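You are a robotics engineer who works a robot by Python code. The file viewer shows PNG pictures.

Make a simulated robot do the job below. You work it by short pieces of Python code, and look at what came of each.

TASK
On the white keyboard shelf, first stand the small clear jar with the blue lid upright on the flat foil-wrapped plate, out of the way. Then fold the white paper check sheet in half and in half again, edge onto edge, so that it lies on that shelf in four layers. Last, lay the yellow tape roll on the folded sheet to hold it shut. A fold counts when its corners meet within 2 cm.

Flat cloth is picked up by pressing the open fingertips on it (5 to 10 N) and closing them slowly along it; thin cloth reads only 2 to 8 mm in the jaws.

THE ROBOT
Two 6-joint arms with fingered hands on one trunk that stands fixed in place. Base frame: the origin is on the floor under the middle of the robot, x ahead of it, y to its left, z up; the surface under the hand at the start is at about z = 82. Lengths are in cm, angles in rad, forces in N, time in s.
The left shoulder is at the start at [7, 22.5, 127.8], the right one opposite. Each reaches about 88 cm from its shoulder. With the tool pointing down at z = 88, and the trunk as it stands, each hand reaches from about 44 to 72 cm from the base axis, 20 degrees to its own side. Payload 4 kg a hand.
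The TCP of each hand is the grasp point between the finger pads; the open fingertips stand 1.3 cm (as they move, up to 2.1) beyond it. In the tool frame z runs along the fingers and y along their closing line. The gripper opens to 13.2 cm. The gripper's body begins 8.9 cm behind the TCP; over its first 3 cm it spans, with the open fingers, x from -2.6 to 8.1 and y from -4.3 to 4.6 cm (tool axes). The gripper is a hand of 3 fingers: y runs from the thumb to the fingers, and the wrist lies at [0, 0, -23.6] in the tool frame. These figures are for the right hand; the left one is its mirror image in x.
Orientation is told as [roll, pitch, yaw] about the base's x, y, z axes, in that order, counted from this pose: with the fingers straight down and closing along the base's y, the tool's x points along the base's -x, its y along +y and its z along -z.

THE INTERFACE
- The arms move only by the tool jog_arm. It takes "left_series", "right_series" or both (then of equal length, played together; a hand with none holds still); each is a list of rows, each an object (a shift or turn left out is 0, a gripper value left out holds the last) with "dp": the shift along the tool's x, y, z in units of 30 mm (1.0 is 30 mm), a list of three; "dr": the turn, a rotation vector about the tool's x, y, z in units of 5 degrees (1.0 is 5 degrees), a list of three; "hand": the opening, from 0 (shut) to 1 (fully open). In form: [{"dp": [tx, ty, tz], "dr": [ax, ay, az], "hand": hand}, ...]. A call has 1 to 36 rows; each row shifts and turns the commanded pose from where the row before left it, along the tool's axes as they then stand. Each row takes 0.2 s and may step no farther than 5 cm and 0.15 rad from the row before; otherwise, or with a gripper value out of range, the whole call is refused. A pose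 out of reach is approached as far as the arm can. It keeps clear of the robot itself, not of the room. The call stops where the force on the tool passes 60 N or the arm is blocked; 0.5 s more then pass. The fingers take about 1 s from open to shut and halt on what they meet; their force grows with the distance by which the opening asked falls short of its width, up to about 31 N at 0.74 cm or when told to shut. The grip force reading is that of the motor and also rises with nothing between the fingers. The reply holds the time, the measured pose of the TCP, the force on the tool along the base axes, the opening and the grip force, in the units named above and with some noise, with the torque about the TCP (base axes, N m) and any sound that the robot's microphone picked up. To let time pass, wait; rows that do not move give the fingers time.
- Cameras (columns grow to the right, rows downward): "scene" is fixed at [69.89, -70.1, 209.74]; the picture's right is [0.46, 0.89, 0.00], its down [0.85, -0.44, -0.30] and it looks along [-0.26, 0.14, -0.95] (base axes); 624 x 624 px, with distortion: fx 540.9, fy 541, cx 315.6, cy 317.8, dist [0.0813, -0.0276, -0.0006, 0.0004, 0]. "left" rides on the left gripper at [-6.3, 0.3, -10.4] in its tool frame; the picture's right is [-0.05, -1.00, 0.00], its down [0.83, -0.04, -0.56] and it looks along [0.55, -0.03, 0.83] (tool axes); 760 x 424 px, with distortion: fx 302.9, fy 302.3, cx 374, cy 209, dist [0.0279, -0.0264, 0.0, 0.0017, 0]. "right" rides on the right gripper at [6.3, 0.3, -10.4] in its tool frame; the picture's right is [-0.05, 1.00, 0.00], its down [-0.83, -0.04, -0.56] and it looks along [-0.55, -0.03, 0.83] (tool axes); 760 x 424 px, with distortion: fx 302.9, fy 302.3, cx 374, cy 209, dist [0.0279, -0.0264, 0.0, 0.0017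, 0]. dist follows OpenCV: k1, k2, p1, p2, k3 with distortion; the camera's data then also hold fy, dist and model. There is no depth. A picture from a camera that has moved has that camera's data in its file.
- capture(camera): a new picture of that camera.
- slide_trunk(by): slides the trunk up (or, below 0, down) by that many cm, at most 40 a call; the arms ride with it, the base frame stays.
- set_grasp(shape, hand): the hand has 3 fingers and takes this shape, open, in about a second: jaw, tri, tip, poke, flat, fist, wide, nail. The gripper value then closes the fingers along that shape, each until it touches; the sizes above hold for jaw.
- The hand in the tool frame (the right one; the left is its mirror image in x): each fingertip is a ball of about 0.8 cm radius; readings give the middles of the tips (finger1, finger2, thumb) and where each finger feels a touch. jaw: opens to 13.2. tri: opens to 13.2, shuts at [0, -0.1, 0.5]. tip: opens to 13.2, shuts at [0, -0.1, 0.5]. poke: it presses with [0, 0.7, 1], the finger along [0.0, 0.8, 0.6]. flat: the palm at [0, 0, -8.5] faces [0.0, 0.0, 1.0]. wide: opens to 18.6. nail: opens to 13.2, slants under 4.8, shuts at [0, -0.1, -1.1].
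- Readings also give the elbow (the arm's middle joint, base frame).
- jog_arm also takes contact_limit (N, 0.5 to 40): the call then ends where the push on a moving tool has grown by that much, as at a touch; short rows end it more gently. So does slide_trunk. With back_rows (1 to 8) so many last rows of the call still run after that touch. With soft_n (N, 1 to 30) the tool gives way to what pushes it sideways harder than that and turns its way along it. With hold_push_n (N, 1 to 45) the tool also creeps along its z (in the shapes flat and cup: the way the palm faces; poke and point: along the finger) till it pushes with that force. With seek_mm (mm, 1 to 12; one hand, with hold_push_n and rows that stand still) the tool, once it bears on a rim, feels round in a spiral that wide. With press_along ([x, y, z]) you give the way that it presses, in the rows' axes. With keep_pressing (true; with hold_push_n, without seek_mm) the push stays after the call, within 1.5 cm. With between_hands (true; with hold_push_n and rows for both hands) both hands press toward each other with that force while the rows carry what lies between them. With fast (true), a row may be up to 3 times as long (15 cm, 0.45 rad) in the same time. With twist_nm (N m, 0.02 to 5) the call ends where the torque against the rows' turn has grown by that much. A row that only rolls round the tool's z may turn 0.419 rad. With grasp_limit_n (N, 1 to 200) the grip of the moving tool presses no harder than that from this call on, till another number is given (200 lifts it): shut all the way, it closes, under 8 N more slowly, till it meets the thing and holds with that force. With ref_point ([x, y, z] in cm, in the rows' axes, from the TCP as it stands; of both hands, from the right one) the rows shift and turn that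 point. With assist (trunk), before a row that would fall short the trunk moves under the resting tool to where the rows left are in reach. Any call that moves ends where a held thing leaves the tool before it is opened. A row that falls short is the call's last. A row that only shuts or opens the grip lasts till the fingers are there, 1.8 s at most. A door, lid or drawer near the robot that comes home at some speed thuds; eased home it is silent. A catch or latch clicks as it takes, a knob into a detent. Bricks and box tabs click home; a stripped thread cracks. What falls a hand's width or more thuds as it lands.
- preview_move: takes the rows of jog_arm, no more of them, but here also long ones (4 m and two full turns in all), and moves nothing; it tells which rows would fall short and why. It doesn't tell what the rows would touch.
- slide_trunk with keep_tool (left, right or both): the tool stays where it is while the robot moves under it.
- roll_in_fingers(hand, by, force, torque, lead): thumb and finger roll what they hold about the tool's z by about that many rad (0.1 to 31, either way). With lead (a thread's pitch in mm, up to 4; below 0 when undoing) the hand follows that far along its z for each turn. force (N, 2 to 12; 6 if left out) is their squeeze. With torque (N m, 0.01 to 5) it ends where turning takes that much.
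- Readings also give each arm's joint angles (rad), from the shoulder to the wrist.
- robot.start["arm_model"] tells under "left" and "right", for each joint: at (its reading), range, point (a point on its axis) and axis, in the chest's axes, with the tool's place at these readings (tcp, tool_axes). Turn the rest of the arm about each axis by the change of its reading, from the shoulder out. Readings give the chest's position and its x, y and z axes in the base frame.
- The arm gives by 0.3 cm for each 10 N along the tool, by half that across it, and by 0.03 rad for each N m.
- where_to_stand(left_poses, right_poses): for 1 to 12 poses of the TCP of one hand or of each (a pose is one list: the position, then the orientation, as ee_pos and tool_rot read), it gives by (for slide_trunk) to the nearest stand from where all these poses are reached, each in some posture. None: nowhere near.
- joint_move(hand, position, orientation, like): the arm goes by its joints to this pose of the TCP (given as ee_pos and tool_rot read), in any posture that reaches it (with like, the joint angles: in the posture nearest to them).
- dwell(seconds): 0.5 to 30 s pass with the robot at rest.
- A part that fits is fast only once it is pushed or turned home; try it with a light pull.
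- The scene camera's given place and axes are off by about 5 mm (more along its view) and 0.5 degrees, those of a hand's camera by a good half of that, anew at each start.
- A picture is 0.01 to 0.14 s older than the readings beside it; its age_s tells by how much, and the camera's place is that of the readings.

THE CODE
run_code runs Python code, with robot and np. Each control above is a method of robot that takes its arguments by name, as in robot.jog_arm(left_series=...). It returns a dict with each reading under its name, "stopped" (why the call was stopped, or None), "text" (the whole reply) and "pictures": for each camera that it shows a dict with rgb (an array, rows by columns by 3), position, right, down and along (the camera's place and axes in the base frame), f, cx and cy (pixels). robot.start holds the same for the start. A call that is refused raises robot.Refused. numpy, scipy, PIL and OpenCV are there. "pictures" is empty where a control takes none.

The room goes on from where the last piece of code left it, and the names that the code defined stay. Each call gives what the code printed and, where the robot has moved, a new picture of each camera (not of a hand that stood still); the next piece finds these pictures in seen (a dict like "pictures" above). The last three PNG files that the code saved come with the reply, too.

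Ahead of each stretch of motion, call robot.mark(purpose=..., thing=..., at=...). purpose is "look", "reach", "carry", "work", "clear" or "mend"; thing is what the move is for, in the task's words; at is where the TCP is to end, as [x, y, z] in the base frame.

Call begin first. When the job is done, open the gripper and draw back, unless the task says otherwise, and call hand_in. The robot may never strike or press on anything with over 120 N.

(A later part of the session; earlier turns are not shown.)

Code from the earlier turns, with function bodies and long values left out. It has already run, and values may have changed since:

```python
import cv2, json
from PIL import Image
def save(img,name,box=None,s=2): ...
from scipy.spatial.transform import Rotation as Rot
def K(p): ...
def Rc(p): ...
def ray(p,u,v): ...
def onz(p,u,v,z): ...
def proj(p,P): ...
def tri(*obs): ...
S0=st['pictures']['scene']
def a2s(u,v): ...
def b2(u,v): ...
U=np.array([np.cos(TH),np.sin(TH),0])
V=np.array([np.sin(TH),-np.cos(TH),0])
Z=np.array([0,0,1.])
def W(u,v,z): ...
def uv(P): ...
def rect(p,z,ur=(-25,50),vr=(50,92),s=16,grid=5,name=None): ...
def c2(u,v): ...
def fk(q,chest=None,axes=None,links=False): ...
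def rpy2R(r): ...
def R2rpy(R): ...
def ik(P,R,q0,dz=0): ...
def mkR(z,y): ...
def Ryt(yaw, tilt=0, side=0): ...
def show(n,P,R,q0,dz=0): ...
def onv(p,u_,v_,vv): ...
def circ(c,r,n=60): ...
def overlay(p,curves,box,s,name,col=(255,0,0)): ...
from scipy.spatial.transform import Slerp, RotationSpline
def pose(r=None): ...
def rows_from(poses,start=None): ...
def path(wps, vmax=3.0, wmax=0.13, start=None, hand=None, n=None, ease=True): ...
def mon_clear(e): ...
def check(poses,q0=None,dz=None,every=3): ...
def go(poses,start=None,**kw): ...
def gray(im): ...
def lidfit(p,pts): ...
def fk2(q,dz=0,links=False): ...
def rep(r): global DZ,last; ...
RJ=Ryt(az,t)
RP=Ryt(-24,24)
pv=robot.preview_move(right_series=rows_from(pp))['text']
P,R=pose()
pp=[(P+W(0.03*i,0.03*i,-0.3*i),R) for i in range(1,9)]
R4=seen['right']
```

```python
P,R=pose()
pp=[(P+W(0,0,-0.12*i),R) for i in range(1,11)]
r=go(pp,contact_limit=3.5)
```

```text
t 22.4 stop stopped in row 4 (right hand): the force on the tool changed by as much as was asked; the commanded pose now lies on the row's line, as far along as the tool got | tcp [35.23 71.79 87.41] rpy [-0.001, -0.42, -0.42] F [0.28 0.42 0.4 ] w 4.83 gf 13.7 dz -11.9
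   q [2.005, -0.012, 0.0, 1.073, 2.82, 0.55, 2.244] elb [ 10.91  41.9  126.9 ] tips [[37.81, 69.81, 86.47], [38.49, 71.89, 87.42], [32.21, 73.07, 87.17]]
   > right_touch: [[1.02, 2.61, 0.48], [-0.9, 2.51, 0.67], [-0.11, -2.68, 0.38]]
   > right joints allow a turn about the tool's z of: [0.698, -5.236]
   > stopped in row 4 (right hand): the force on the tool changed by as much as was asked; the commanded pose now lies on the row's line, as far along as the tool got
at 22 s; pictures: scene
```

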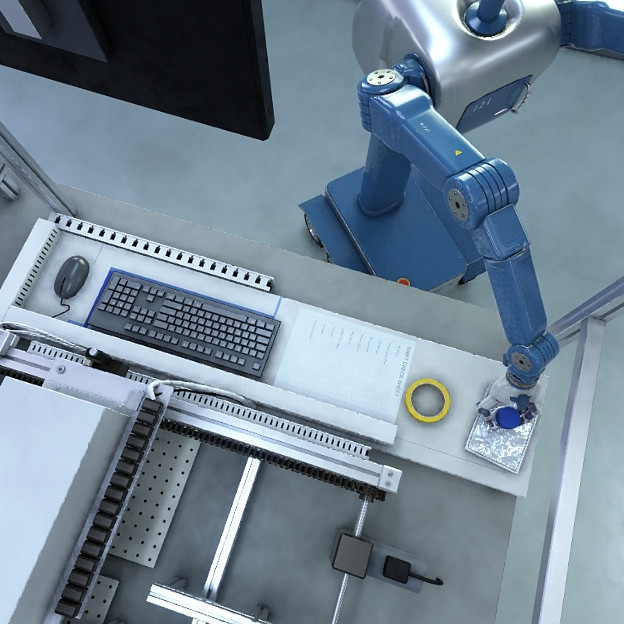

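```python
robot.mark(purpose="clear",thing="small clear jar with the blue lid",at=W(31,64,95).tolist())
r=rep(robot.set_grasp(shape='tip',hand='right')); print(r['right_fingertips'])
```

```text
t 23.3 stop None | tcp [35.11 71.9  87.37] rpy [0.0, -0.42, -0.419] F [-0.07 -0.07  1.2 ] w 12.25 gf 0.0 dz -11.9
   q [2.004, -0.012, 0.0, 1.072, 2.82, 0.552, 2.244] elb [ 11.07  42.16 126.55] tips [[41.41, 68.6, 86.3], [42.33, 70.59, 87.39], [28.35, 74.75, 86.91]]
[[1.19, 7.06, 0.64], [-1.25, 7.21, 0.54], [-0.03, -7.34, 0.52]]
at 23 s; pictures: scene, right
```

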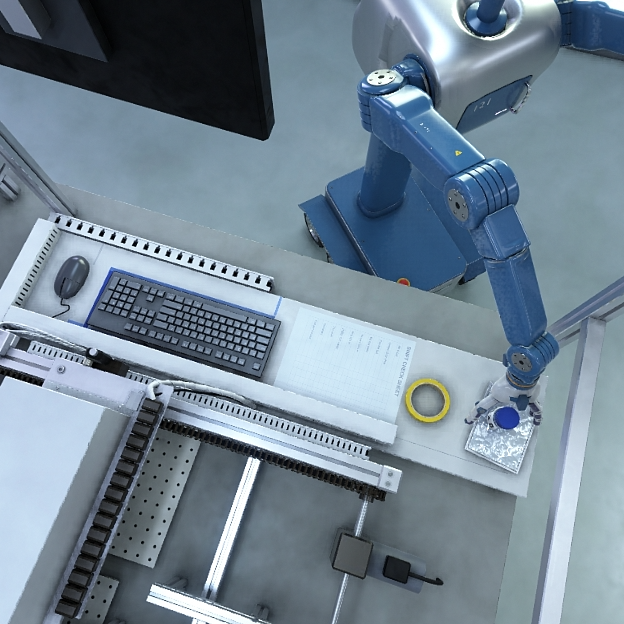

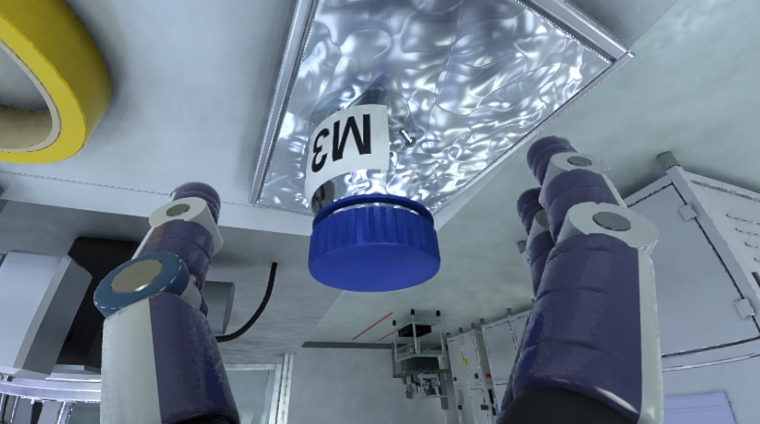

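```python
def Rf(tau,side=15):
    t=np.radians(tau);s=np.radians(side)
    y=-V*np.cos(t)-Z*np.sin(t); z0=V*np.sin(t)-Z*np.cos(t)
    return mkR(np.cos(s)*z0-np.sin(s)*U,y)
def thumb_l(w): return np.array([0,-(w/2+.88),.55])
def fing_l(w): return np.array([0,(w/2+.8),.55])
RDg=Rf(30,15); UC=-1.6
w0=6.6
Pd=W(UC,63.0,85.0)-RDg@thumb_l(w0)
print(uv(Pd),uv(Pd+RDg@fing_l(w0)))
P,R=pose()
def sl(Ra,Rb,t): return Slerp([0,1],Rot.from_matrix([Ra,Rb]))(t).as_matrix()
pp=path([(W(32.5,67,92),Ryt(-26,24)),(W(24,63.5,93),sl(Ryt(-26,24),RDg,.2)),(W(8,60,91),sl(Ryt(-26,24),RDg,.7)),(Pd+W(1.5,0,3.5),RDg),(Pd,RDg)],vmax=3.2,hand=(1,.5,.35,.9))
check(pp,None,None,1)
print(robot.preview_move(right_series=rows_from(pp))['text'])
```

```text
[-1.46 59.11 83.37] [-1.6  55.83 80.86]
0 [34.98 71.21 88.12] e0.00 [ 2.04 -0.02  1.11  2.81  0.54  2.26] elb [ 12.  43. 127.] wr [ 32.  62. 110.] mon 37.2
1 [34.47 69.77 89.68] e0.00 [ 2.11 -0.04  1.21  2.8   0.53  2.3 ] elb [ 12.  42. 129.] wr [ 31.  61. 111.] mon 36.6
2 [33.16 67.71 91.59] e0.00 [ 2.21 -0.05  1.35  2.79  0.49  2.35] elb [ 11.  41. 132.] wr [ 30.  59. 113.] mon 35.7
3 [30.83 65.89 92.42] e0.00 [ 2.3  -0.06  1.49  2.76  0.47  2.33] elb [ 11.  40. 134.] wr [ 28.  57. 114.] mon 34.8
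4 [27.97 64.73 92.8 ] e0.00 [ 2.36 -0.04  1.6   2.69  0.45  2.3 ] elb [  9.  39. 136.] wr [ 26.  56. 115.] mon 33.6
5 [25.   63.8  92.99] e0.00 [ 2.42 -0.01  1.71  2.6   0.43  2.3 ] elb [  8.  39. 137.] wr [ 24.  55. 115.] mon 32.1
6 [22.01 62.93 92.96] e0.00 [2.46 0.02 1.8  2.48 0.43 2.29] elb [  6.  39. 139.] wr [ 22.  54. 115.] mon 30.8
7 [19.01 62.15 92.76] e0.00 [2.5  0.05 1.89 2.33 0.44 2.29] elb [  5.  39. 139.] wr [ 20.  53. 115.] mon 29.3
8 [15.99 61.45 92.42] e0.00 [2.53 0.1  1.97 2.17 0.46 2.31] elb [  3.  40. 140.] wr [ 17.  52. 114.] mon 27.7
9 [12.97 60.83 91.97] e0.00 [2.55 0.15 2.05 1.99 0.5  2.34] elb [  2.  41. 140.] wr [ 15.  52. 114.] mon 25.8
10 [ 9.97 60.3  91.42] e0.00 [2.57 0.22 2.12 1.8  0.56 2.37] elb [ -0.  42. 140.] wr [ 13.  51. 113.] mon 23.6
11 [ 7.11 59.88 90.78] e0.00 [2.57 0.3  2.19 1.63 0.64 2.37] elb [ -2.  43. 140.] wr [ 11.  50. 112.] mon 21.1
12 [ 4.24 59.49 89.76] e0.00 [2.57 0.4  2.25 1.46 0.74 2.37] elb [ -5.  45. 139.] wr [  9.  49. 110.] mon 18.3
13 [ 1.63 59.2  88.3 ] e0.00 [2.54 0.5  2.3  1.3  0.85 2.34] elb [ -7.  47. 137.] wr [  7.  48. 108.] mon 15.8
14 [-0.31 59.11 86.36] e0.00 [2.47 0.58 2.32 1.16 0.94 2.33] elb [ -8.  49. 135.] wr [  6.  48. 106.] mon 14.8
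15 [-1.17 59.11 84.36] e0.00 [2.41 0.63 2.31 1.08 0.96 2.37] elb [ -9.  50. 133.] wr [  5.  48. 104.] mon 15.0
16 [-1.46 59.11 83.37] e0.00 [2.38 0.63 2.3  1.04 0.96 2.4 ] elb [ -9.  50. 132.] wr [  5.  48. 103.] mon 15.4
rows 17 max err 0.00 max joint step 0.18 monitor 14.8
every row is in reach
right fingertips at the last pose, as now bent (base frame): [[35.5, -39.3, 79.3], [37.4, -37.8, 78.7], [45.4, -47.4, 86.6]]
at 23 s; pictures: scene
```

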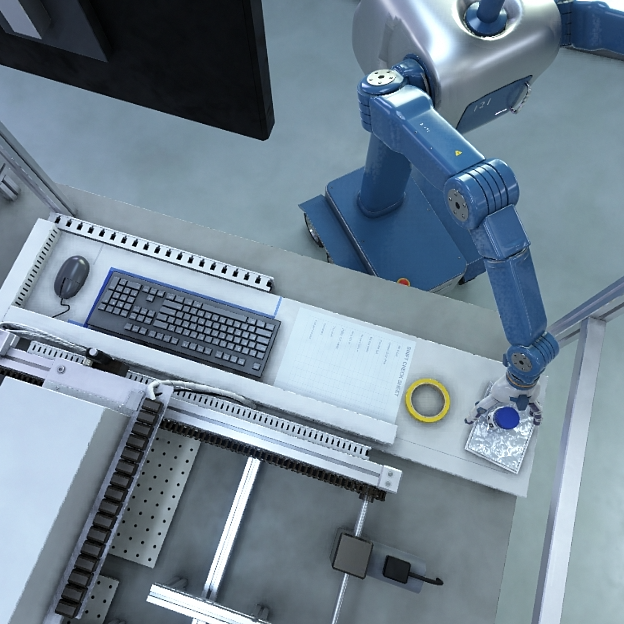

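```python
robot.mark(purpose="reach",thing="white paper check sheet",at=Pd.tolist())
r=go(pp); print(r['right_fingertips']); CMD=(Pd,RDg)
```

```text
t 28.0 stop None | tcp [-1.28 59.08 83.09] rpy [-0.543, 0.223, 0.651] F [0.   0.85 0.9 ] w 6.55 gf 0.1 dz -11.9
   q [2.365, 0.621, 0.0, 2.3, 1.035, 0.953, 2.423] elb [ -9.68  48.77 132.71] tips [[-2.62, 55.7, 80.91], [-0.29, 56.02, 80.33], [-1.39, 62.98, 84.88]]
   > right joints allow a turn about the tool's z of: [0.524, -5.411]
[[1.25, 4.02, 0.52], [-1.17, 4.03, 0.56], [-0.01, -4.27, 0.43]]
at 28 s; pictures: scene, right
```

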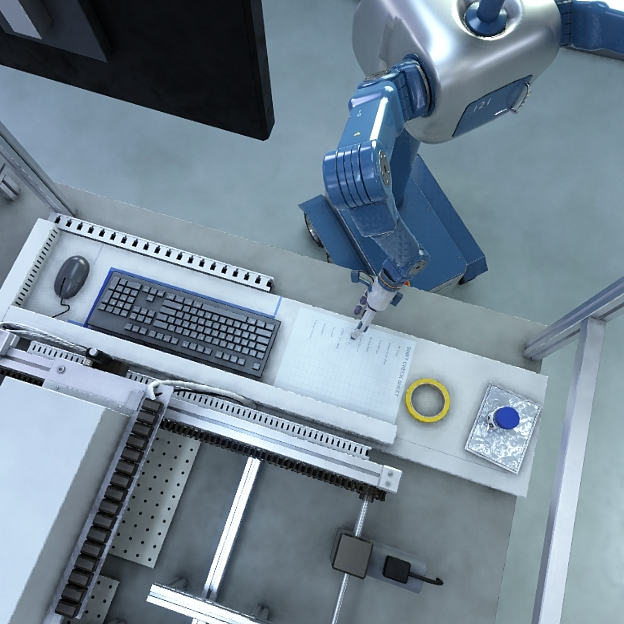

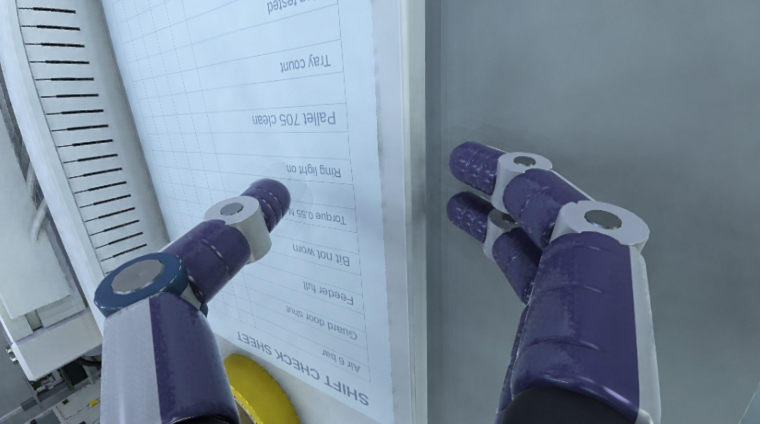

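```python
P,R=pose()
robot.mark(purpose="work",thing="white paper check sheet",at=(P+W(-0.2,-4.3,-2)).tolist())
pp=[(P+W(-.1,.35,-.6),R),(P+W(-.2,.7,-1.2),R)]+[(P+W(-.2,.7,-1.2-.2*i),R) for i in range(1,8)]
r=go(pp,contact_limit=3); print(r['right_fingertips'])
```

```text
t 30.4 stop stopped in row 9 (right hand): the force on the tool changed by as much as was asked; the commanded pose now lies on the row's line, as far along as the tool got | tcp [-1.51 59.69 81.14] rpy [-0.543, 0.222, 0.653] F [-0.85  0.42  0.1 ] w 6.62 gf 0.0 dz -11.9
   q [2.288, 0.607, 0.0, 2.251, 0.988, 0.923, 2.47] elb [ -8.66  49.24 131.11] tips [[-2.85, 56.31, 78.95], [-0.52, 56.63, 78.38], [-1.61, 63.59, 82.93]]
   > right joints allow a turn about the tool's z of: [0.524, -5.411]
   > stopped in row 9 (right hand): the force on the tool changed by as much as was asked; the commanded pose now lies on the row's line, as far along as the tool got
[[1.25, 4.02, 0.52], [-1.17, 4.03, 0.56], [-0.01, -4.27, 0.43]]
at 30 s; pictures: scene, right
```

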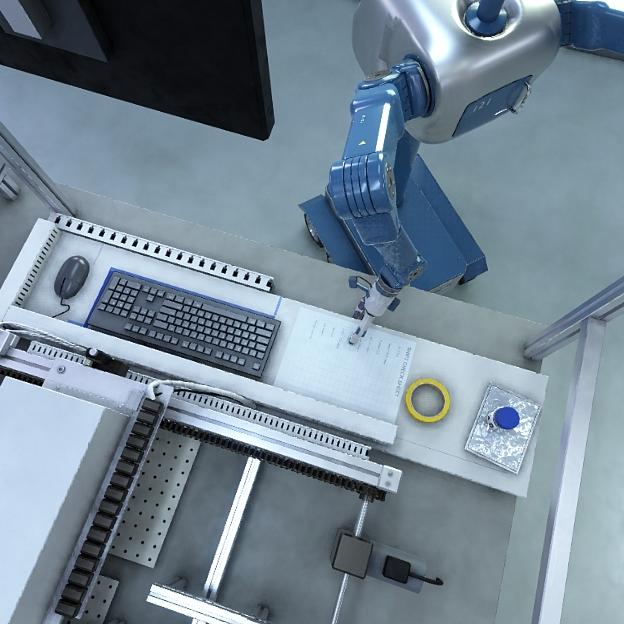

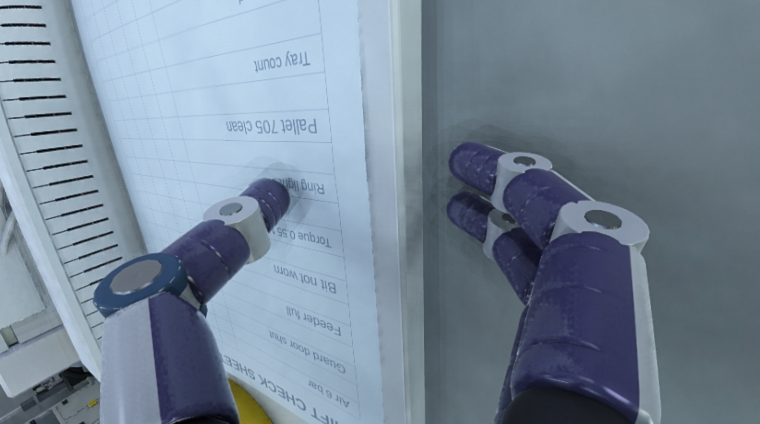

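```python
P,R=pose()
ds=[0,0,0,.25,.7,1.3,1.9,2.5,3.1,3.7,4.2,4.6,4.8]
pp=[(P-V*d,R) for d in ds]
r=go(pp,hold_push_n=4,press_along=(R.T@-Z).tolist()); print(r['right_fingertips'])
```

```text
t 33.4 stop None | tcp [-1.47 55.   81.  ] rpy [-0.549, 0.222, 0.651] F [0.49 0.64 4.  ] w 6.53 gf 0.1 dz -11.9
   q [2.255, 0.45, 0.0, 2.382, 0.937, 0.922, 2.723] elb [ -3.48  47.77 132.11] tips [[-2.81, 51.63, 78.8], [-0.48, 51.96, 78.23], [-1.57, 58.89, 82.81]]
   > right joints allow a turn about the tool's z of: [0.349, -5.585]
[[1.25, 4.02, 0.52], [-1.17, 4.03, 0.56], [-0.01, -4.27, 0.43]]
at 33 s; pictures: scene, right
```

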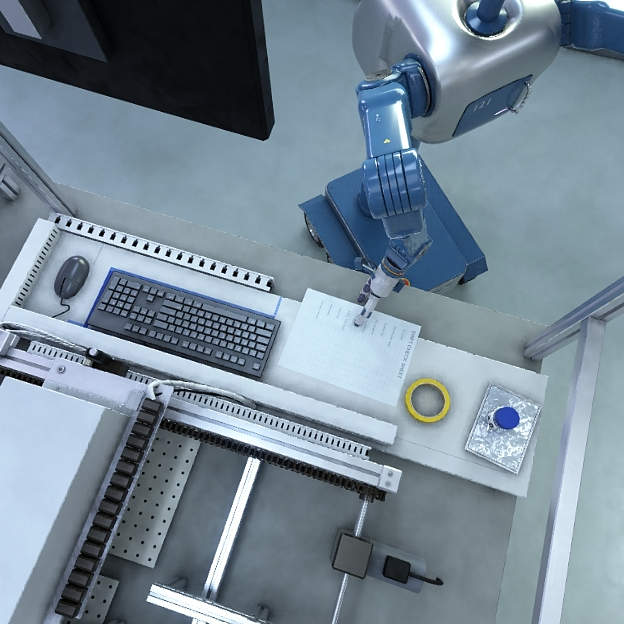

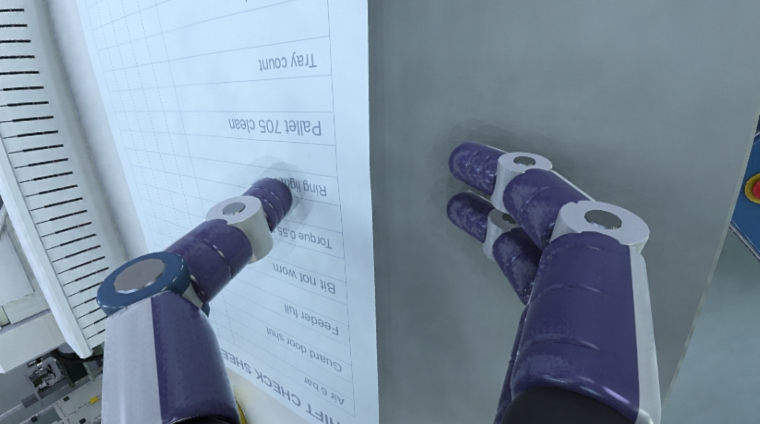

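```python
R5=seen['right'];S5=seen['scene']
rect(S5,82,ur=(-25,30),vr=(48,86),s=24,name='a.png')
rect(R5,82.05,ur=(-15,20),vr=(50,84),s=30,name='b.png')
print(uv(R5['position']))
```

```text
[-4.88 48.61 90.87]
at 33 s; pictures: a.png, b.png
```

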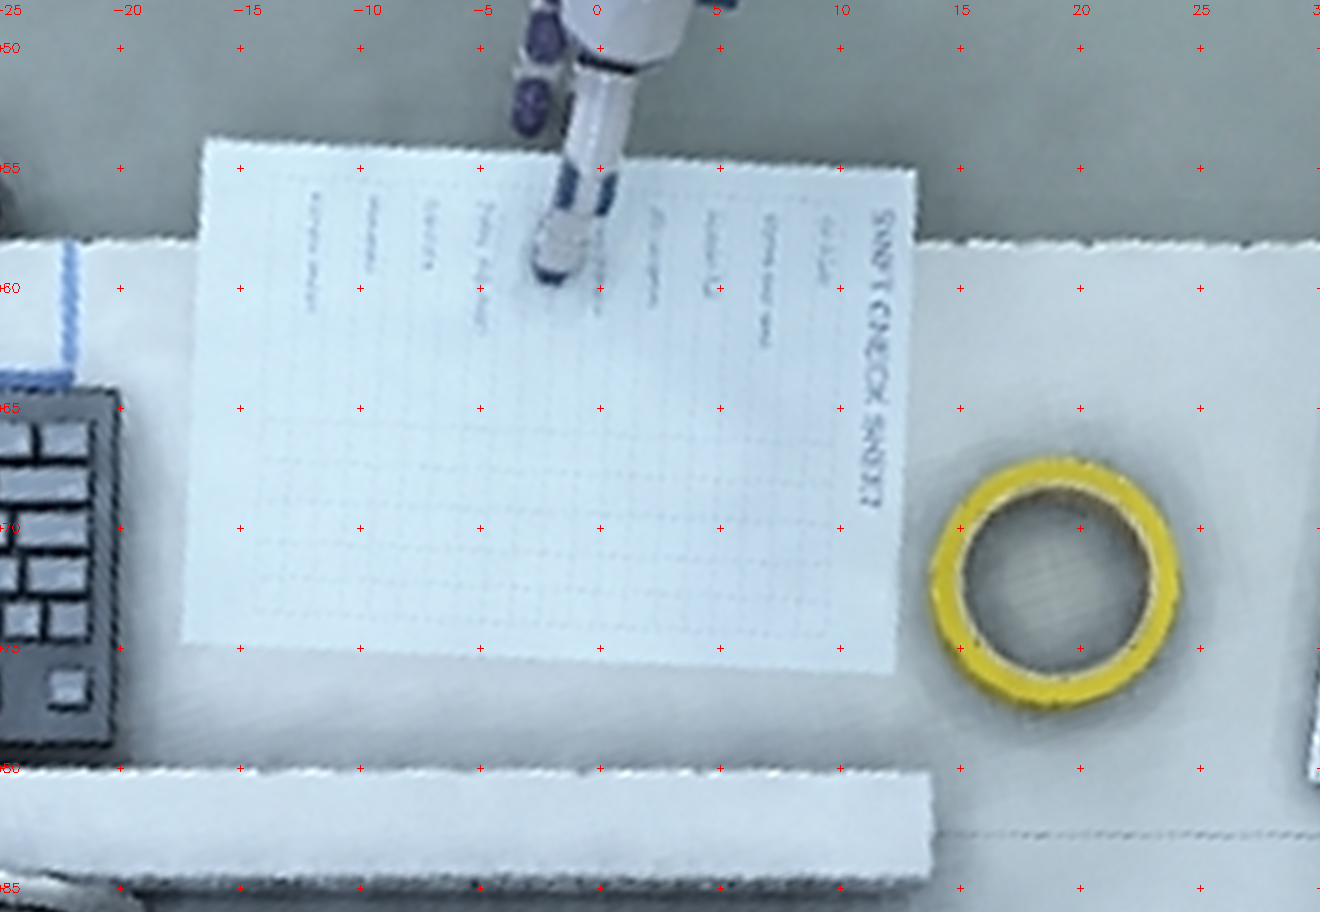

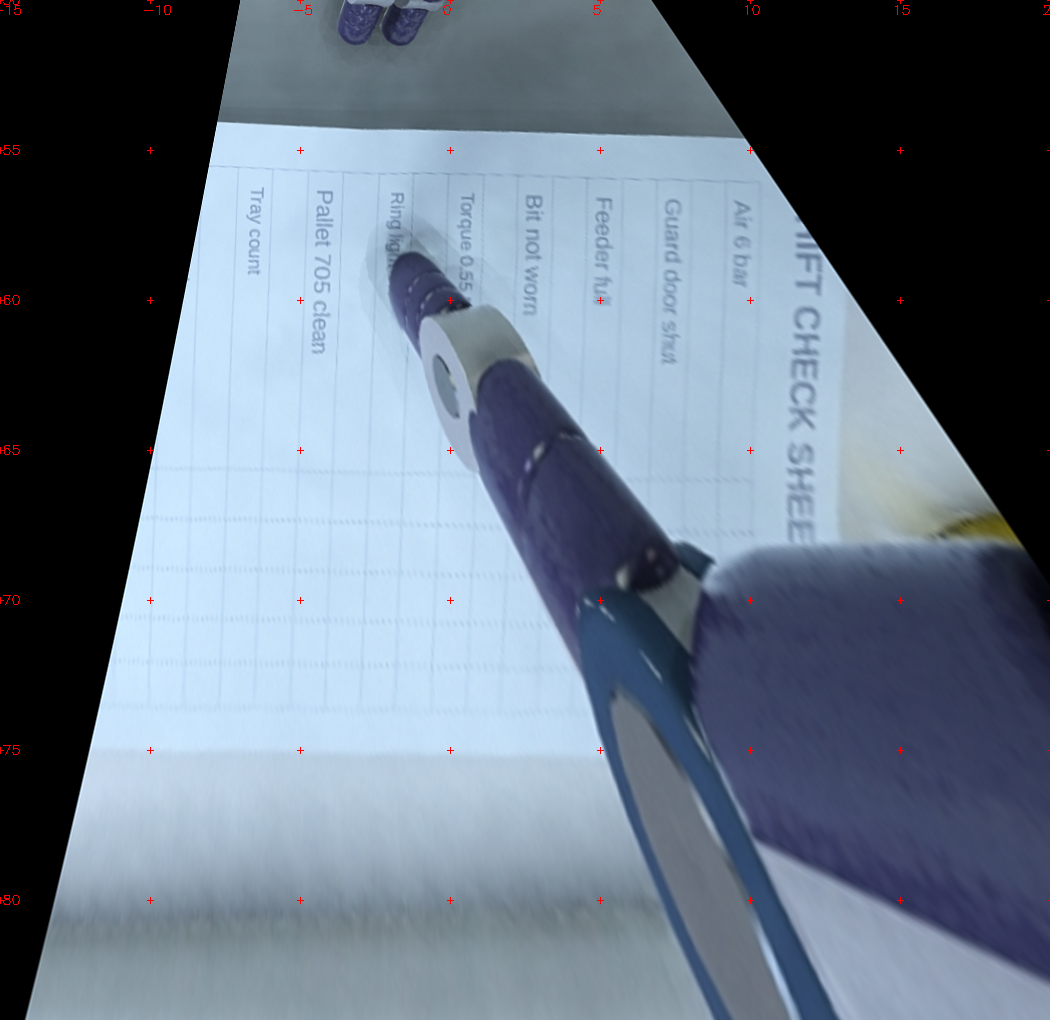

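```python
CAMP=np.array([6.25,0.35,-10.3])
def toolray(u_,v_):
    o,d=ray(R5,u_,v_);P,R=pose();return R.T@(o-P),R.T@d
def atx(u_,v_,x):
    o,d=toolray(u_,v_);return o+d*(x-o[0])/d[0]
print('w13.2 thumb tip',atx(191,203,0),'knuckle',atx(166,212,1.0),'mid',atx(146,272,1.3))
print('w13.2 fing  tip',atx(556,160,1.2),'knuckle',atx(586,162,2.2),'mid',atx(616,222,2.4))
print('w8.75 thumb tip',atx(246,199,0),'knuckle',atx(210,209,1.0),'mid',atx(127,281,1.3))
print('w8.75 fing  tip',atx(500,161,1.2),'knuckle',atx(550,162,2.2),'mid',atx(617,222,2.4))
print('w6.55 thumb tip',atx(271,198,0),'knuckle',atx(233,209,1.0),'mid',atx(141,276,1.3))
print('w6.55 fing  tip',atx(470,163,1.2),'knuckle',atx(525,160,2.2),'mid',atx(602,218,2.4))
print('w4.9 thumb tip',atx(289,197,0),'knuckle',atx(252,207,1.0),'mid',atx(153,270,1.3))
print('w4.9 fing  tip',atx(449,165,1.2),'knuckle',atx(504,160,2.2),'mid',atx(584,214,2.4))
save(R5['rgb'],'a.png',None,2)
```

```text
w13.2 thumb tip [-0.   -7.32 -0.04] knuckle [ 1.   -6.67 -2.2 ] mid [ 1.3  -5.24 -5.29]
w13.2 fing  tip [ 1.2   6.92 -0.12] knuckle [ 2.2   6.4  -2.37] mid [ 2.4   5.16 -5.5 ]
w8.75 thumb tip [ 0.   -5.1   0.08] knuckle [ 1.   -5.23 -2.14] mid [ 1.3  -5.52 -5.56]
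w8.75 fing  tip [1.2  4.95 0.03] knuckle [ 2.2   5.43 -2.26] mid [ 2.4   5.18 -5.5 ]
w6.55 thumb tip [ 0.   -4.07  0.08] knuckle [ 1.   -4.43 -2.2 ] mid [ 1.3  -5.28 -5.42]
w6.55 fing  tip [ 1.2   3.83 -0.02] knuckle [ 2.2   4.8  -2.05] mid [ 2.4   4.98 -5.35]
w4.9 thumb tip [ 0.   -3.33  0.09] knuckle [ 1.   -3.83 -2.13] mid [ 1.3  -5.1  -5.23]
w4.9 fing  tip [ 1.2   3.03 -0.1 ] knuckle [ 2.2   4.21 -1.98] mid [ 2.4   4.71 -5.18]
at 33 s; pictures: a.png
```

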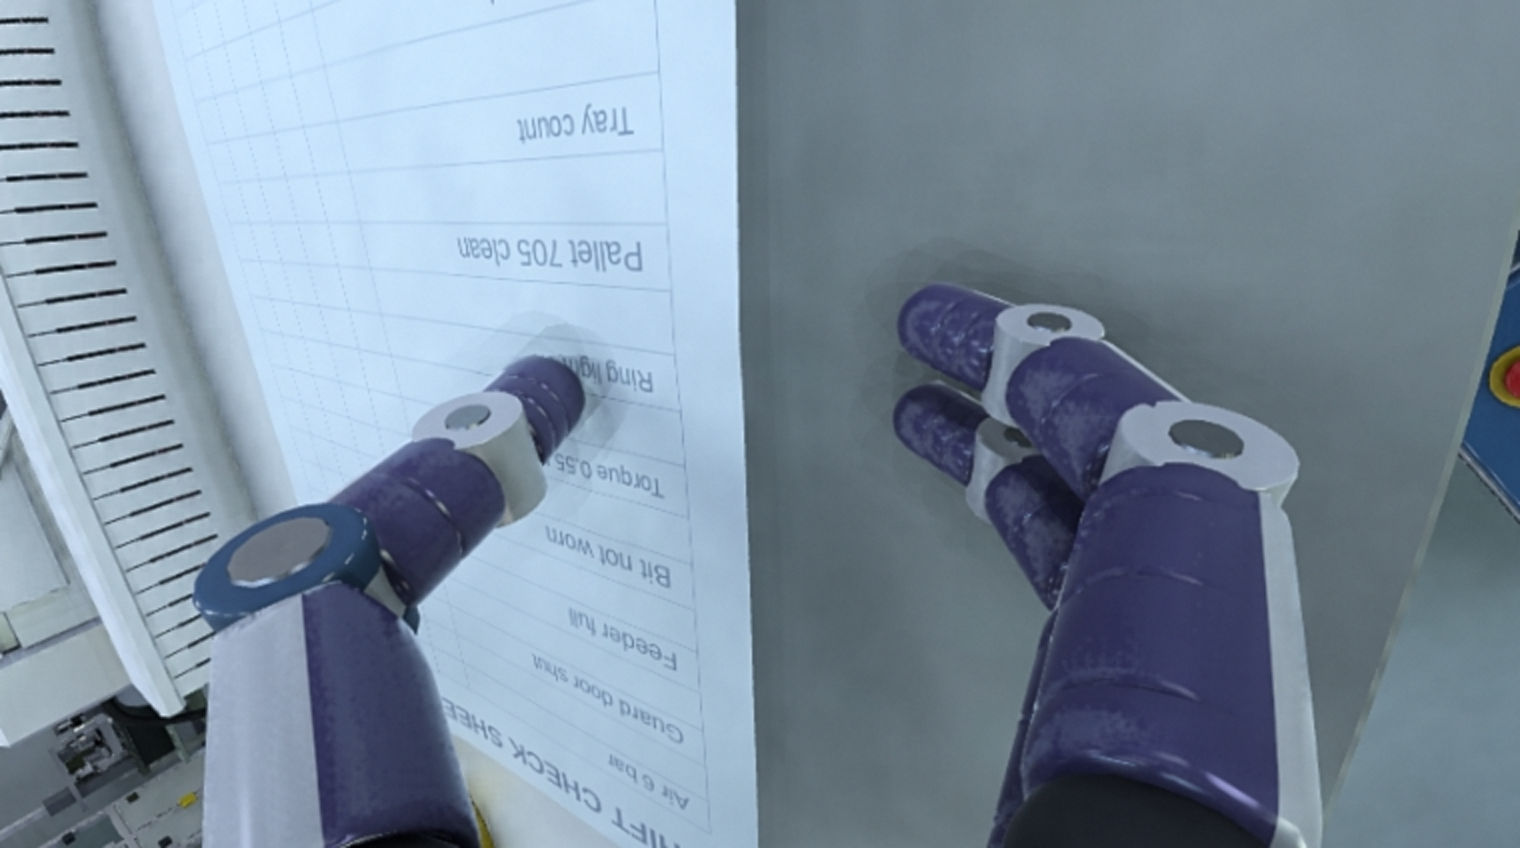

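```python
def thumb_l(w): return np.array([0,-(w/2+.97),.43])
def fing_l(w): return np.array([0,(w/2+.77),.54])
def atF(u,v,z,R,w): return (W(u,v,z)-R@fing_l(w),R,w/13.2)
def atT(u,v,z,R,w): return (W(u,v,z)-R@thumb_l(w),R,w/13.2)
P,R=pose()
pp=[]
T0=uv(P+R@thumb_l(6.55))
for f,zt in zip([0,.08,.25,.48,.7,.88,1],[83.3,83.7,83.9,83.9,83.8,83.6,83.5]):
    pp.append(atT(-1.6,T0[1]+(59.7-T0[1])*f,zt,Rf(30+12*f,15),6.55+(2.3-6.55)*f))
Rs=Rf(42,15)
F0=uv(pp[-1][0]+Rs@fing_l(2.3));print(F0)
for dz_,dv_ in ((.3,0),(.9,0),(1.7,.1),(2.6,.3),(3.4,.7),(4,1.2),(4.2,1.5)):
    pp.append(atF(-1.6,F0[1]+dv_,F0[2]+dz_,Rs,2.3))
for p in pp: print(uv(p[0]+p[1]@fing_l(p[2]*13.2)),end=' ')
check(pp,None,None,3)
pv=robot.preview_move(right_series=rows_from(pp))['text'];print(pv)
robot.mark(purpose="reach",thing="white paper check sheet",at=pp[-1][0].tolist())
if pv.startswith('every row'): r=go(pp); print(r['right_fingertips'])
```

```text
[-1.63 56.77 80.72]
[-1.63 51.74 79.06] [-1.63 52.17 79.52] [-1.63 53.07 79.87] [-1.63 54.26 80.16] [-1.63 55.35 80.42] [-1.63 56.21 80.56] [-1.63 56.77 80.72] [-1.6  56.77 81.02] [-1.6  56.77 81.62] [-1.6  56.87 82.42] [-1.6  57.07 83.32] [-1.6  57.47 84.12] [-1.6  57.97 84.72] [-1.6  58.27 84.92] 0 [-1.49 54.98 81.54] e0.00 [2.28 0.46 2.38 0.97 0.91 2.68] elb [ -2.  50. 132.] wr [  5.  44. 101.] mon 21.3
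3 [-1.49 56.41 82.35] e0.00 [2.26 0.43 2.39 0.91 0.99 2.78] elb [ -1.  50. 132.] wr [  5.  43. 101.] mon 22.4
6 [-1.49 57.85 82.39] e0.00 [2.19 0.38 2.37 0.85 1.08 2.91] elb [  1.  50. 130.] wr [ 5. 43. 99.] mon 24.8
9 [-1.46 57.95 84.09] e0.00 [2.26 0.41 2.4  0.87 1.09 2.85] elb [ -1.  49. 132.] wr [  5.  43. 101.] mon 22.8
12 [-1.46 59.05 86.39] e0.00 [2.36 0.5  2.41 0.91 1.12 2.7 ] elb [ -5.  49. 133.] wr [  5.  44. 103.] mon 18.7
13 [-1.46 59.35 86.59] e0.00 [2.37 0.52 2.41 0.91 1.12 2.68] elb [ -5.  49. 133.] wr [  5.  44. 104.] mon 18.1
rows 14 max err 0.00 max joint step 0.06 monitor 18.1
every row is in reach
right fingertips at the last pose, as now bent (base frame): [[37.9, -41.9, 83.6], [39.8, -40.5, 83.0], [43.2, -45.5, 88.9]]
t 36.5 stop None | tcp [-1.55 59.31 86.5 ] rpy [-0.74, 0.196, 0.61] F [-0.42  0.42 -1.  ] w 2.34 gf 0.0 dz -11.8
   q [2.377, 0.532, 0.0, 2.405, 0.915, 1.115, 2.667] elb [ -7.27  47.73 134.26] tips [[-2.79, 57.99, 85.12], [-0.54, 58.4, 84.62], [-1.69, 61.13, 87.61]]
   > right joints allow a turn about the tool's z of: [0.349, -5.585]
[[1.16, 1.9, 0.48], [-1.18, 1.92, 0.52], [0.04, -2.1, 0.4]]
at 37 s; pictures: scene, right
```

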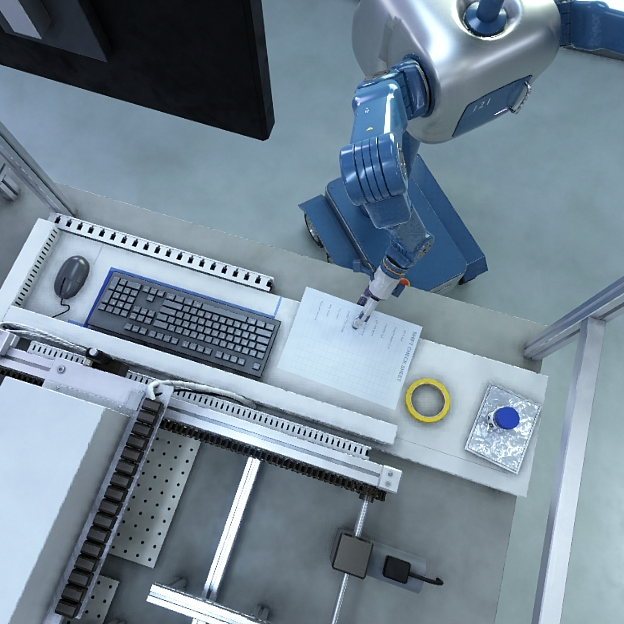

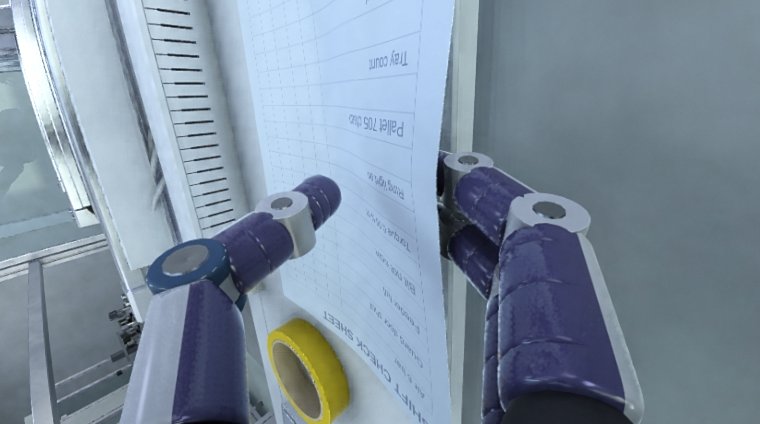

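```python
R6=seen['right'];S6=seen['scene']
rect(S6,82,ur=(-25,30),vr=(48,86),s=24,name='a.png')
save(R6['rgb'],'b.png',(200,0,620,424),3)
def onu(p,u_,v_,uu):
    o,d=ray(p,u_,v_); return uv(o+d*(uu-o@U)/(d@U))
print(uv(R6['position']))
for px in ((441,130),(438,160),(436,190),(440,220),(444,260)):
    print(px,[onu(R6,*px,uu).round(1).tolist() for uu in (-3,-2,-1,0)])
```

```text
[-4.72 51.33 95.  ]
(441, 130) [[-3.0, 62.2, 76.4], [-2.0, 68.5, 65.6], [-1.0, 74.8, 54.8], [0.0, 81.1, 44.0]]
(438, 160) [[-3.0, 56.4, 86.5], [-2.0, 59.3, 81.6], [-1.0, 62.3, 76.6], [0.0, 65.2, 71.6]]
(436, 190) [[-3.0, 54.6, 89.6], [-2.0, 56.4, 86.5], [-1.0, 58.3, 83.4], [0.0, 60.2, 80.3]]
(440, 220) [[-3.0, 53.6, 91.1], [-2.0, 54.9, 88.8], [-1.0, 56.2, 86.6], [0.0, 57.5, 84.3]]
(444, 260) [[-3.0, 52.9, 92.2], [-2.0, 53.8, 90.6], [-1.0, 54.7, 88.9], [0.0, 55.6, 87.3]]
at 37 s; pictures: a.png, b.png
```

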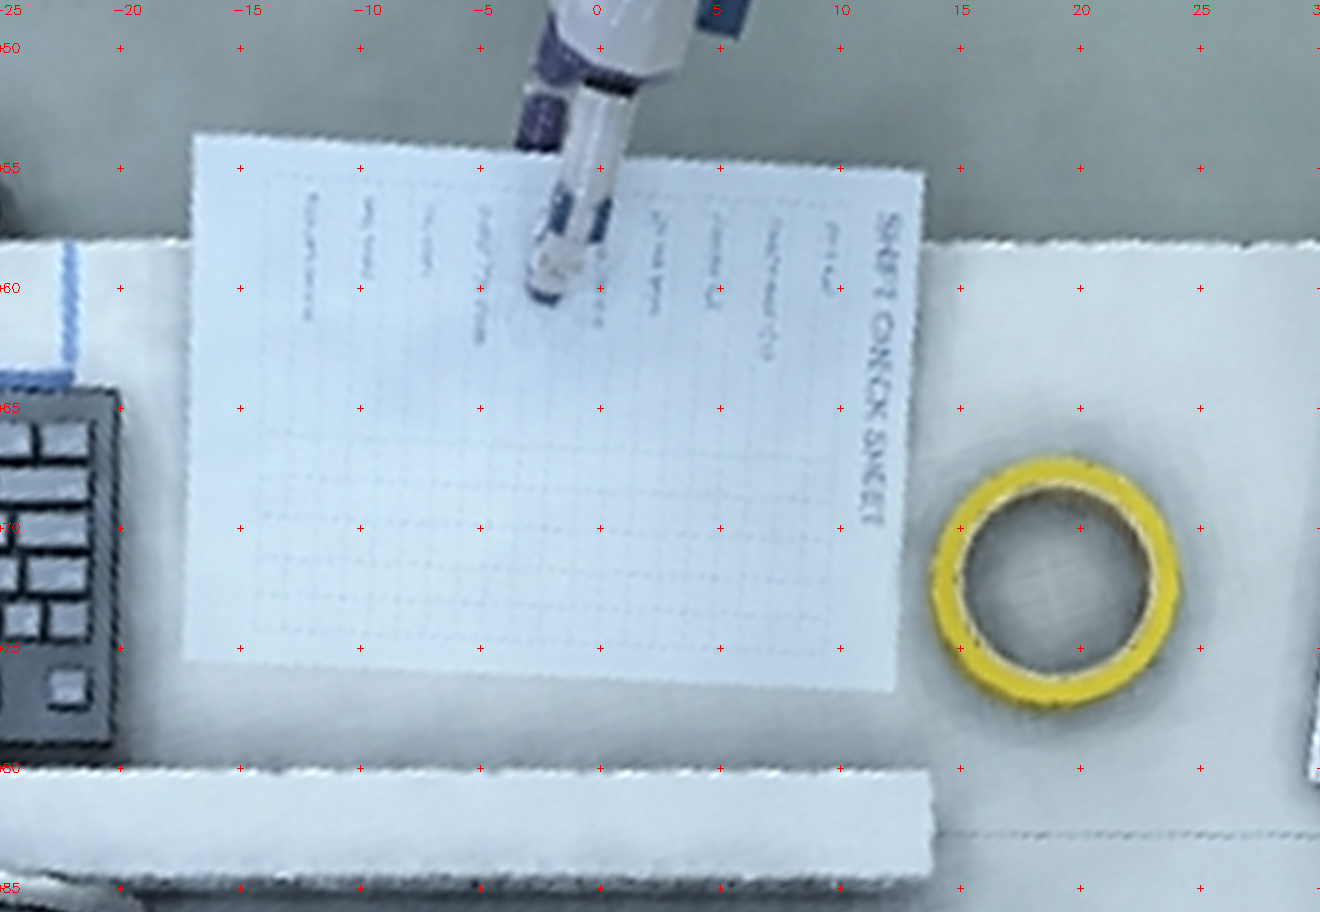

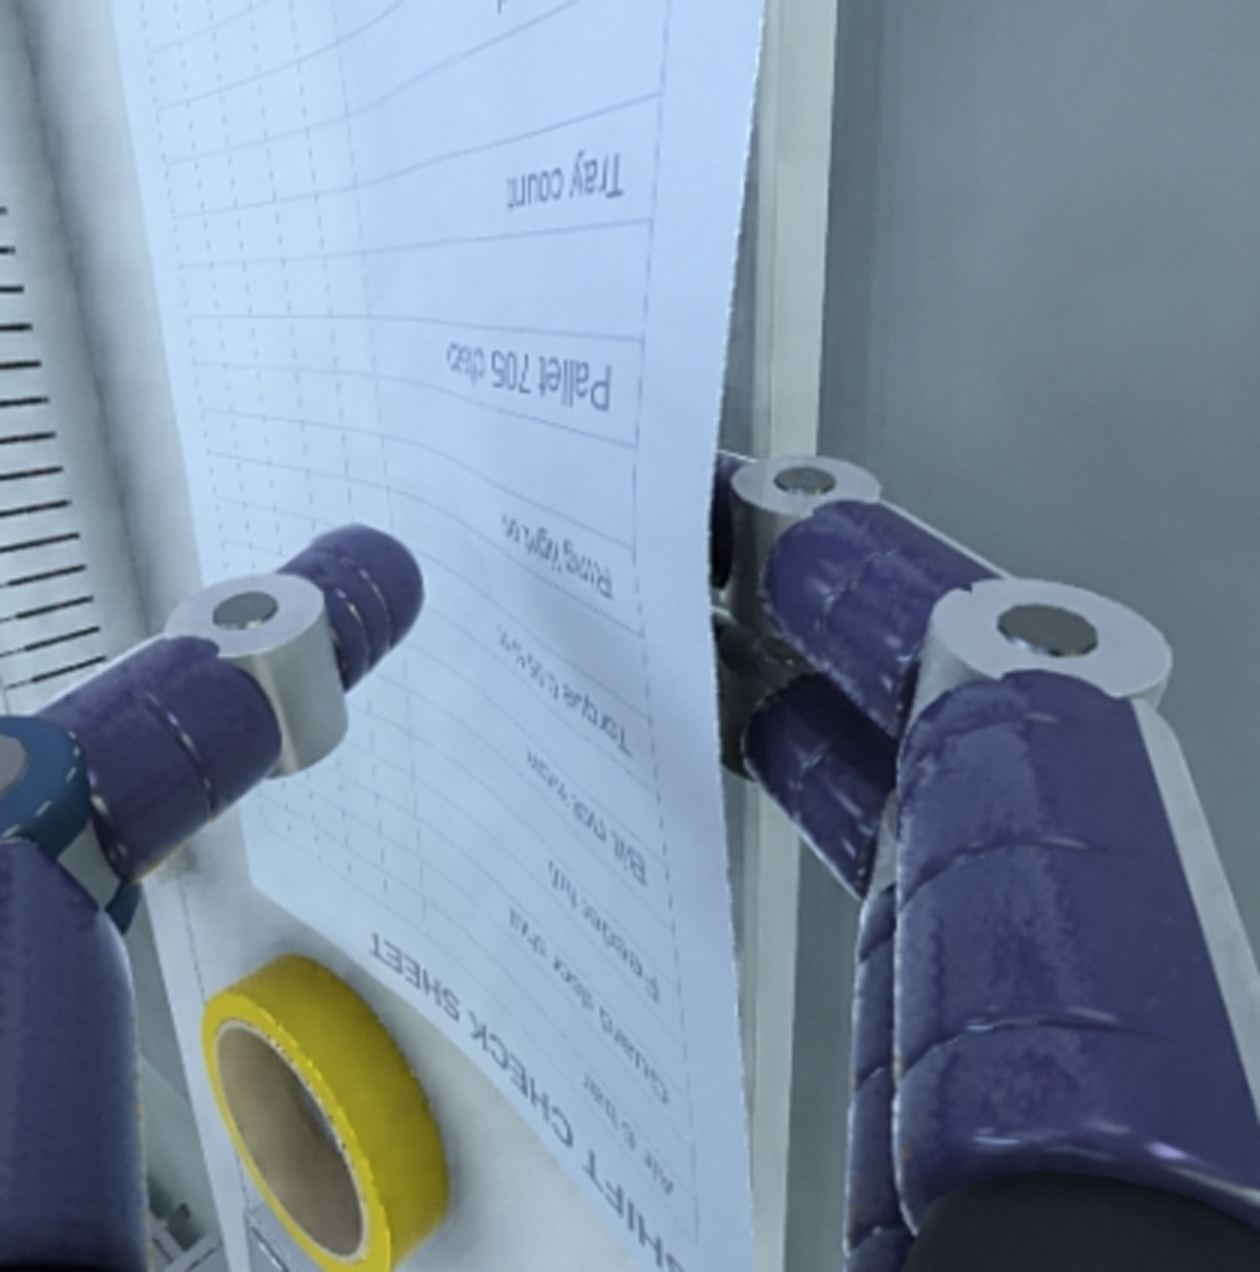

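```python
def enh(img,box,s,name,gain=4):
    g=gray(img[box[1]:box[3],box[0]:box[2]])
    g=cv2.resize(g,None,fx=s,fy=s,interpolation=cv2.INTER_CUBIC)
    h=np.clip(170+gain*(g-cv2.GaussianBlur(g,(0,0),5*s)),0,255).astype(np.uint8)
    Image.fromarray(h).save(name)
enh(R6['rgb'],(220,0,480,220),6,'a.png',8)
enh(R6['rgb'],(220,204,480,424),6,'b.png',8)
enh(S6['rgb'],(265,275,440,420),8,'c.png',6)
```

```text
at 37 s; pictures: a.png, b.png, c.png
```

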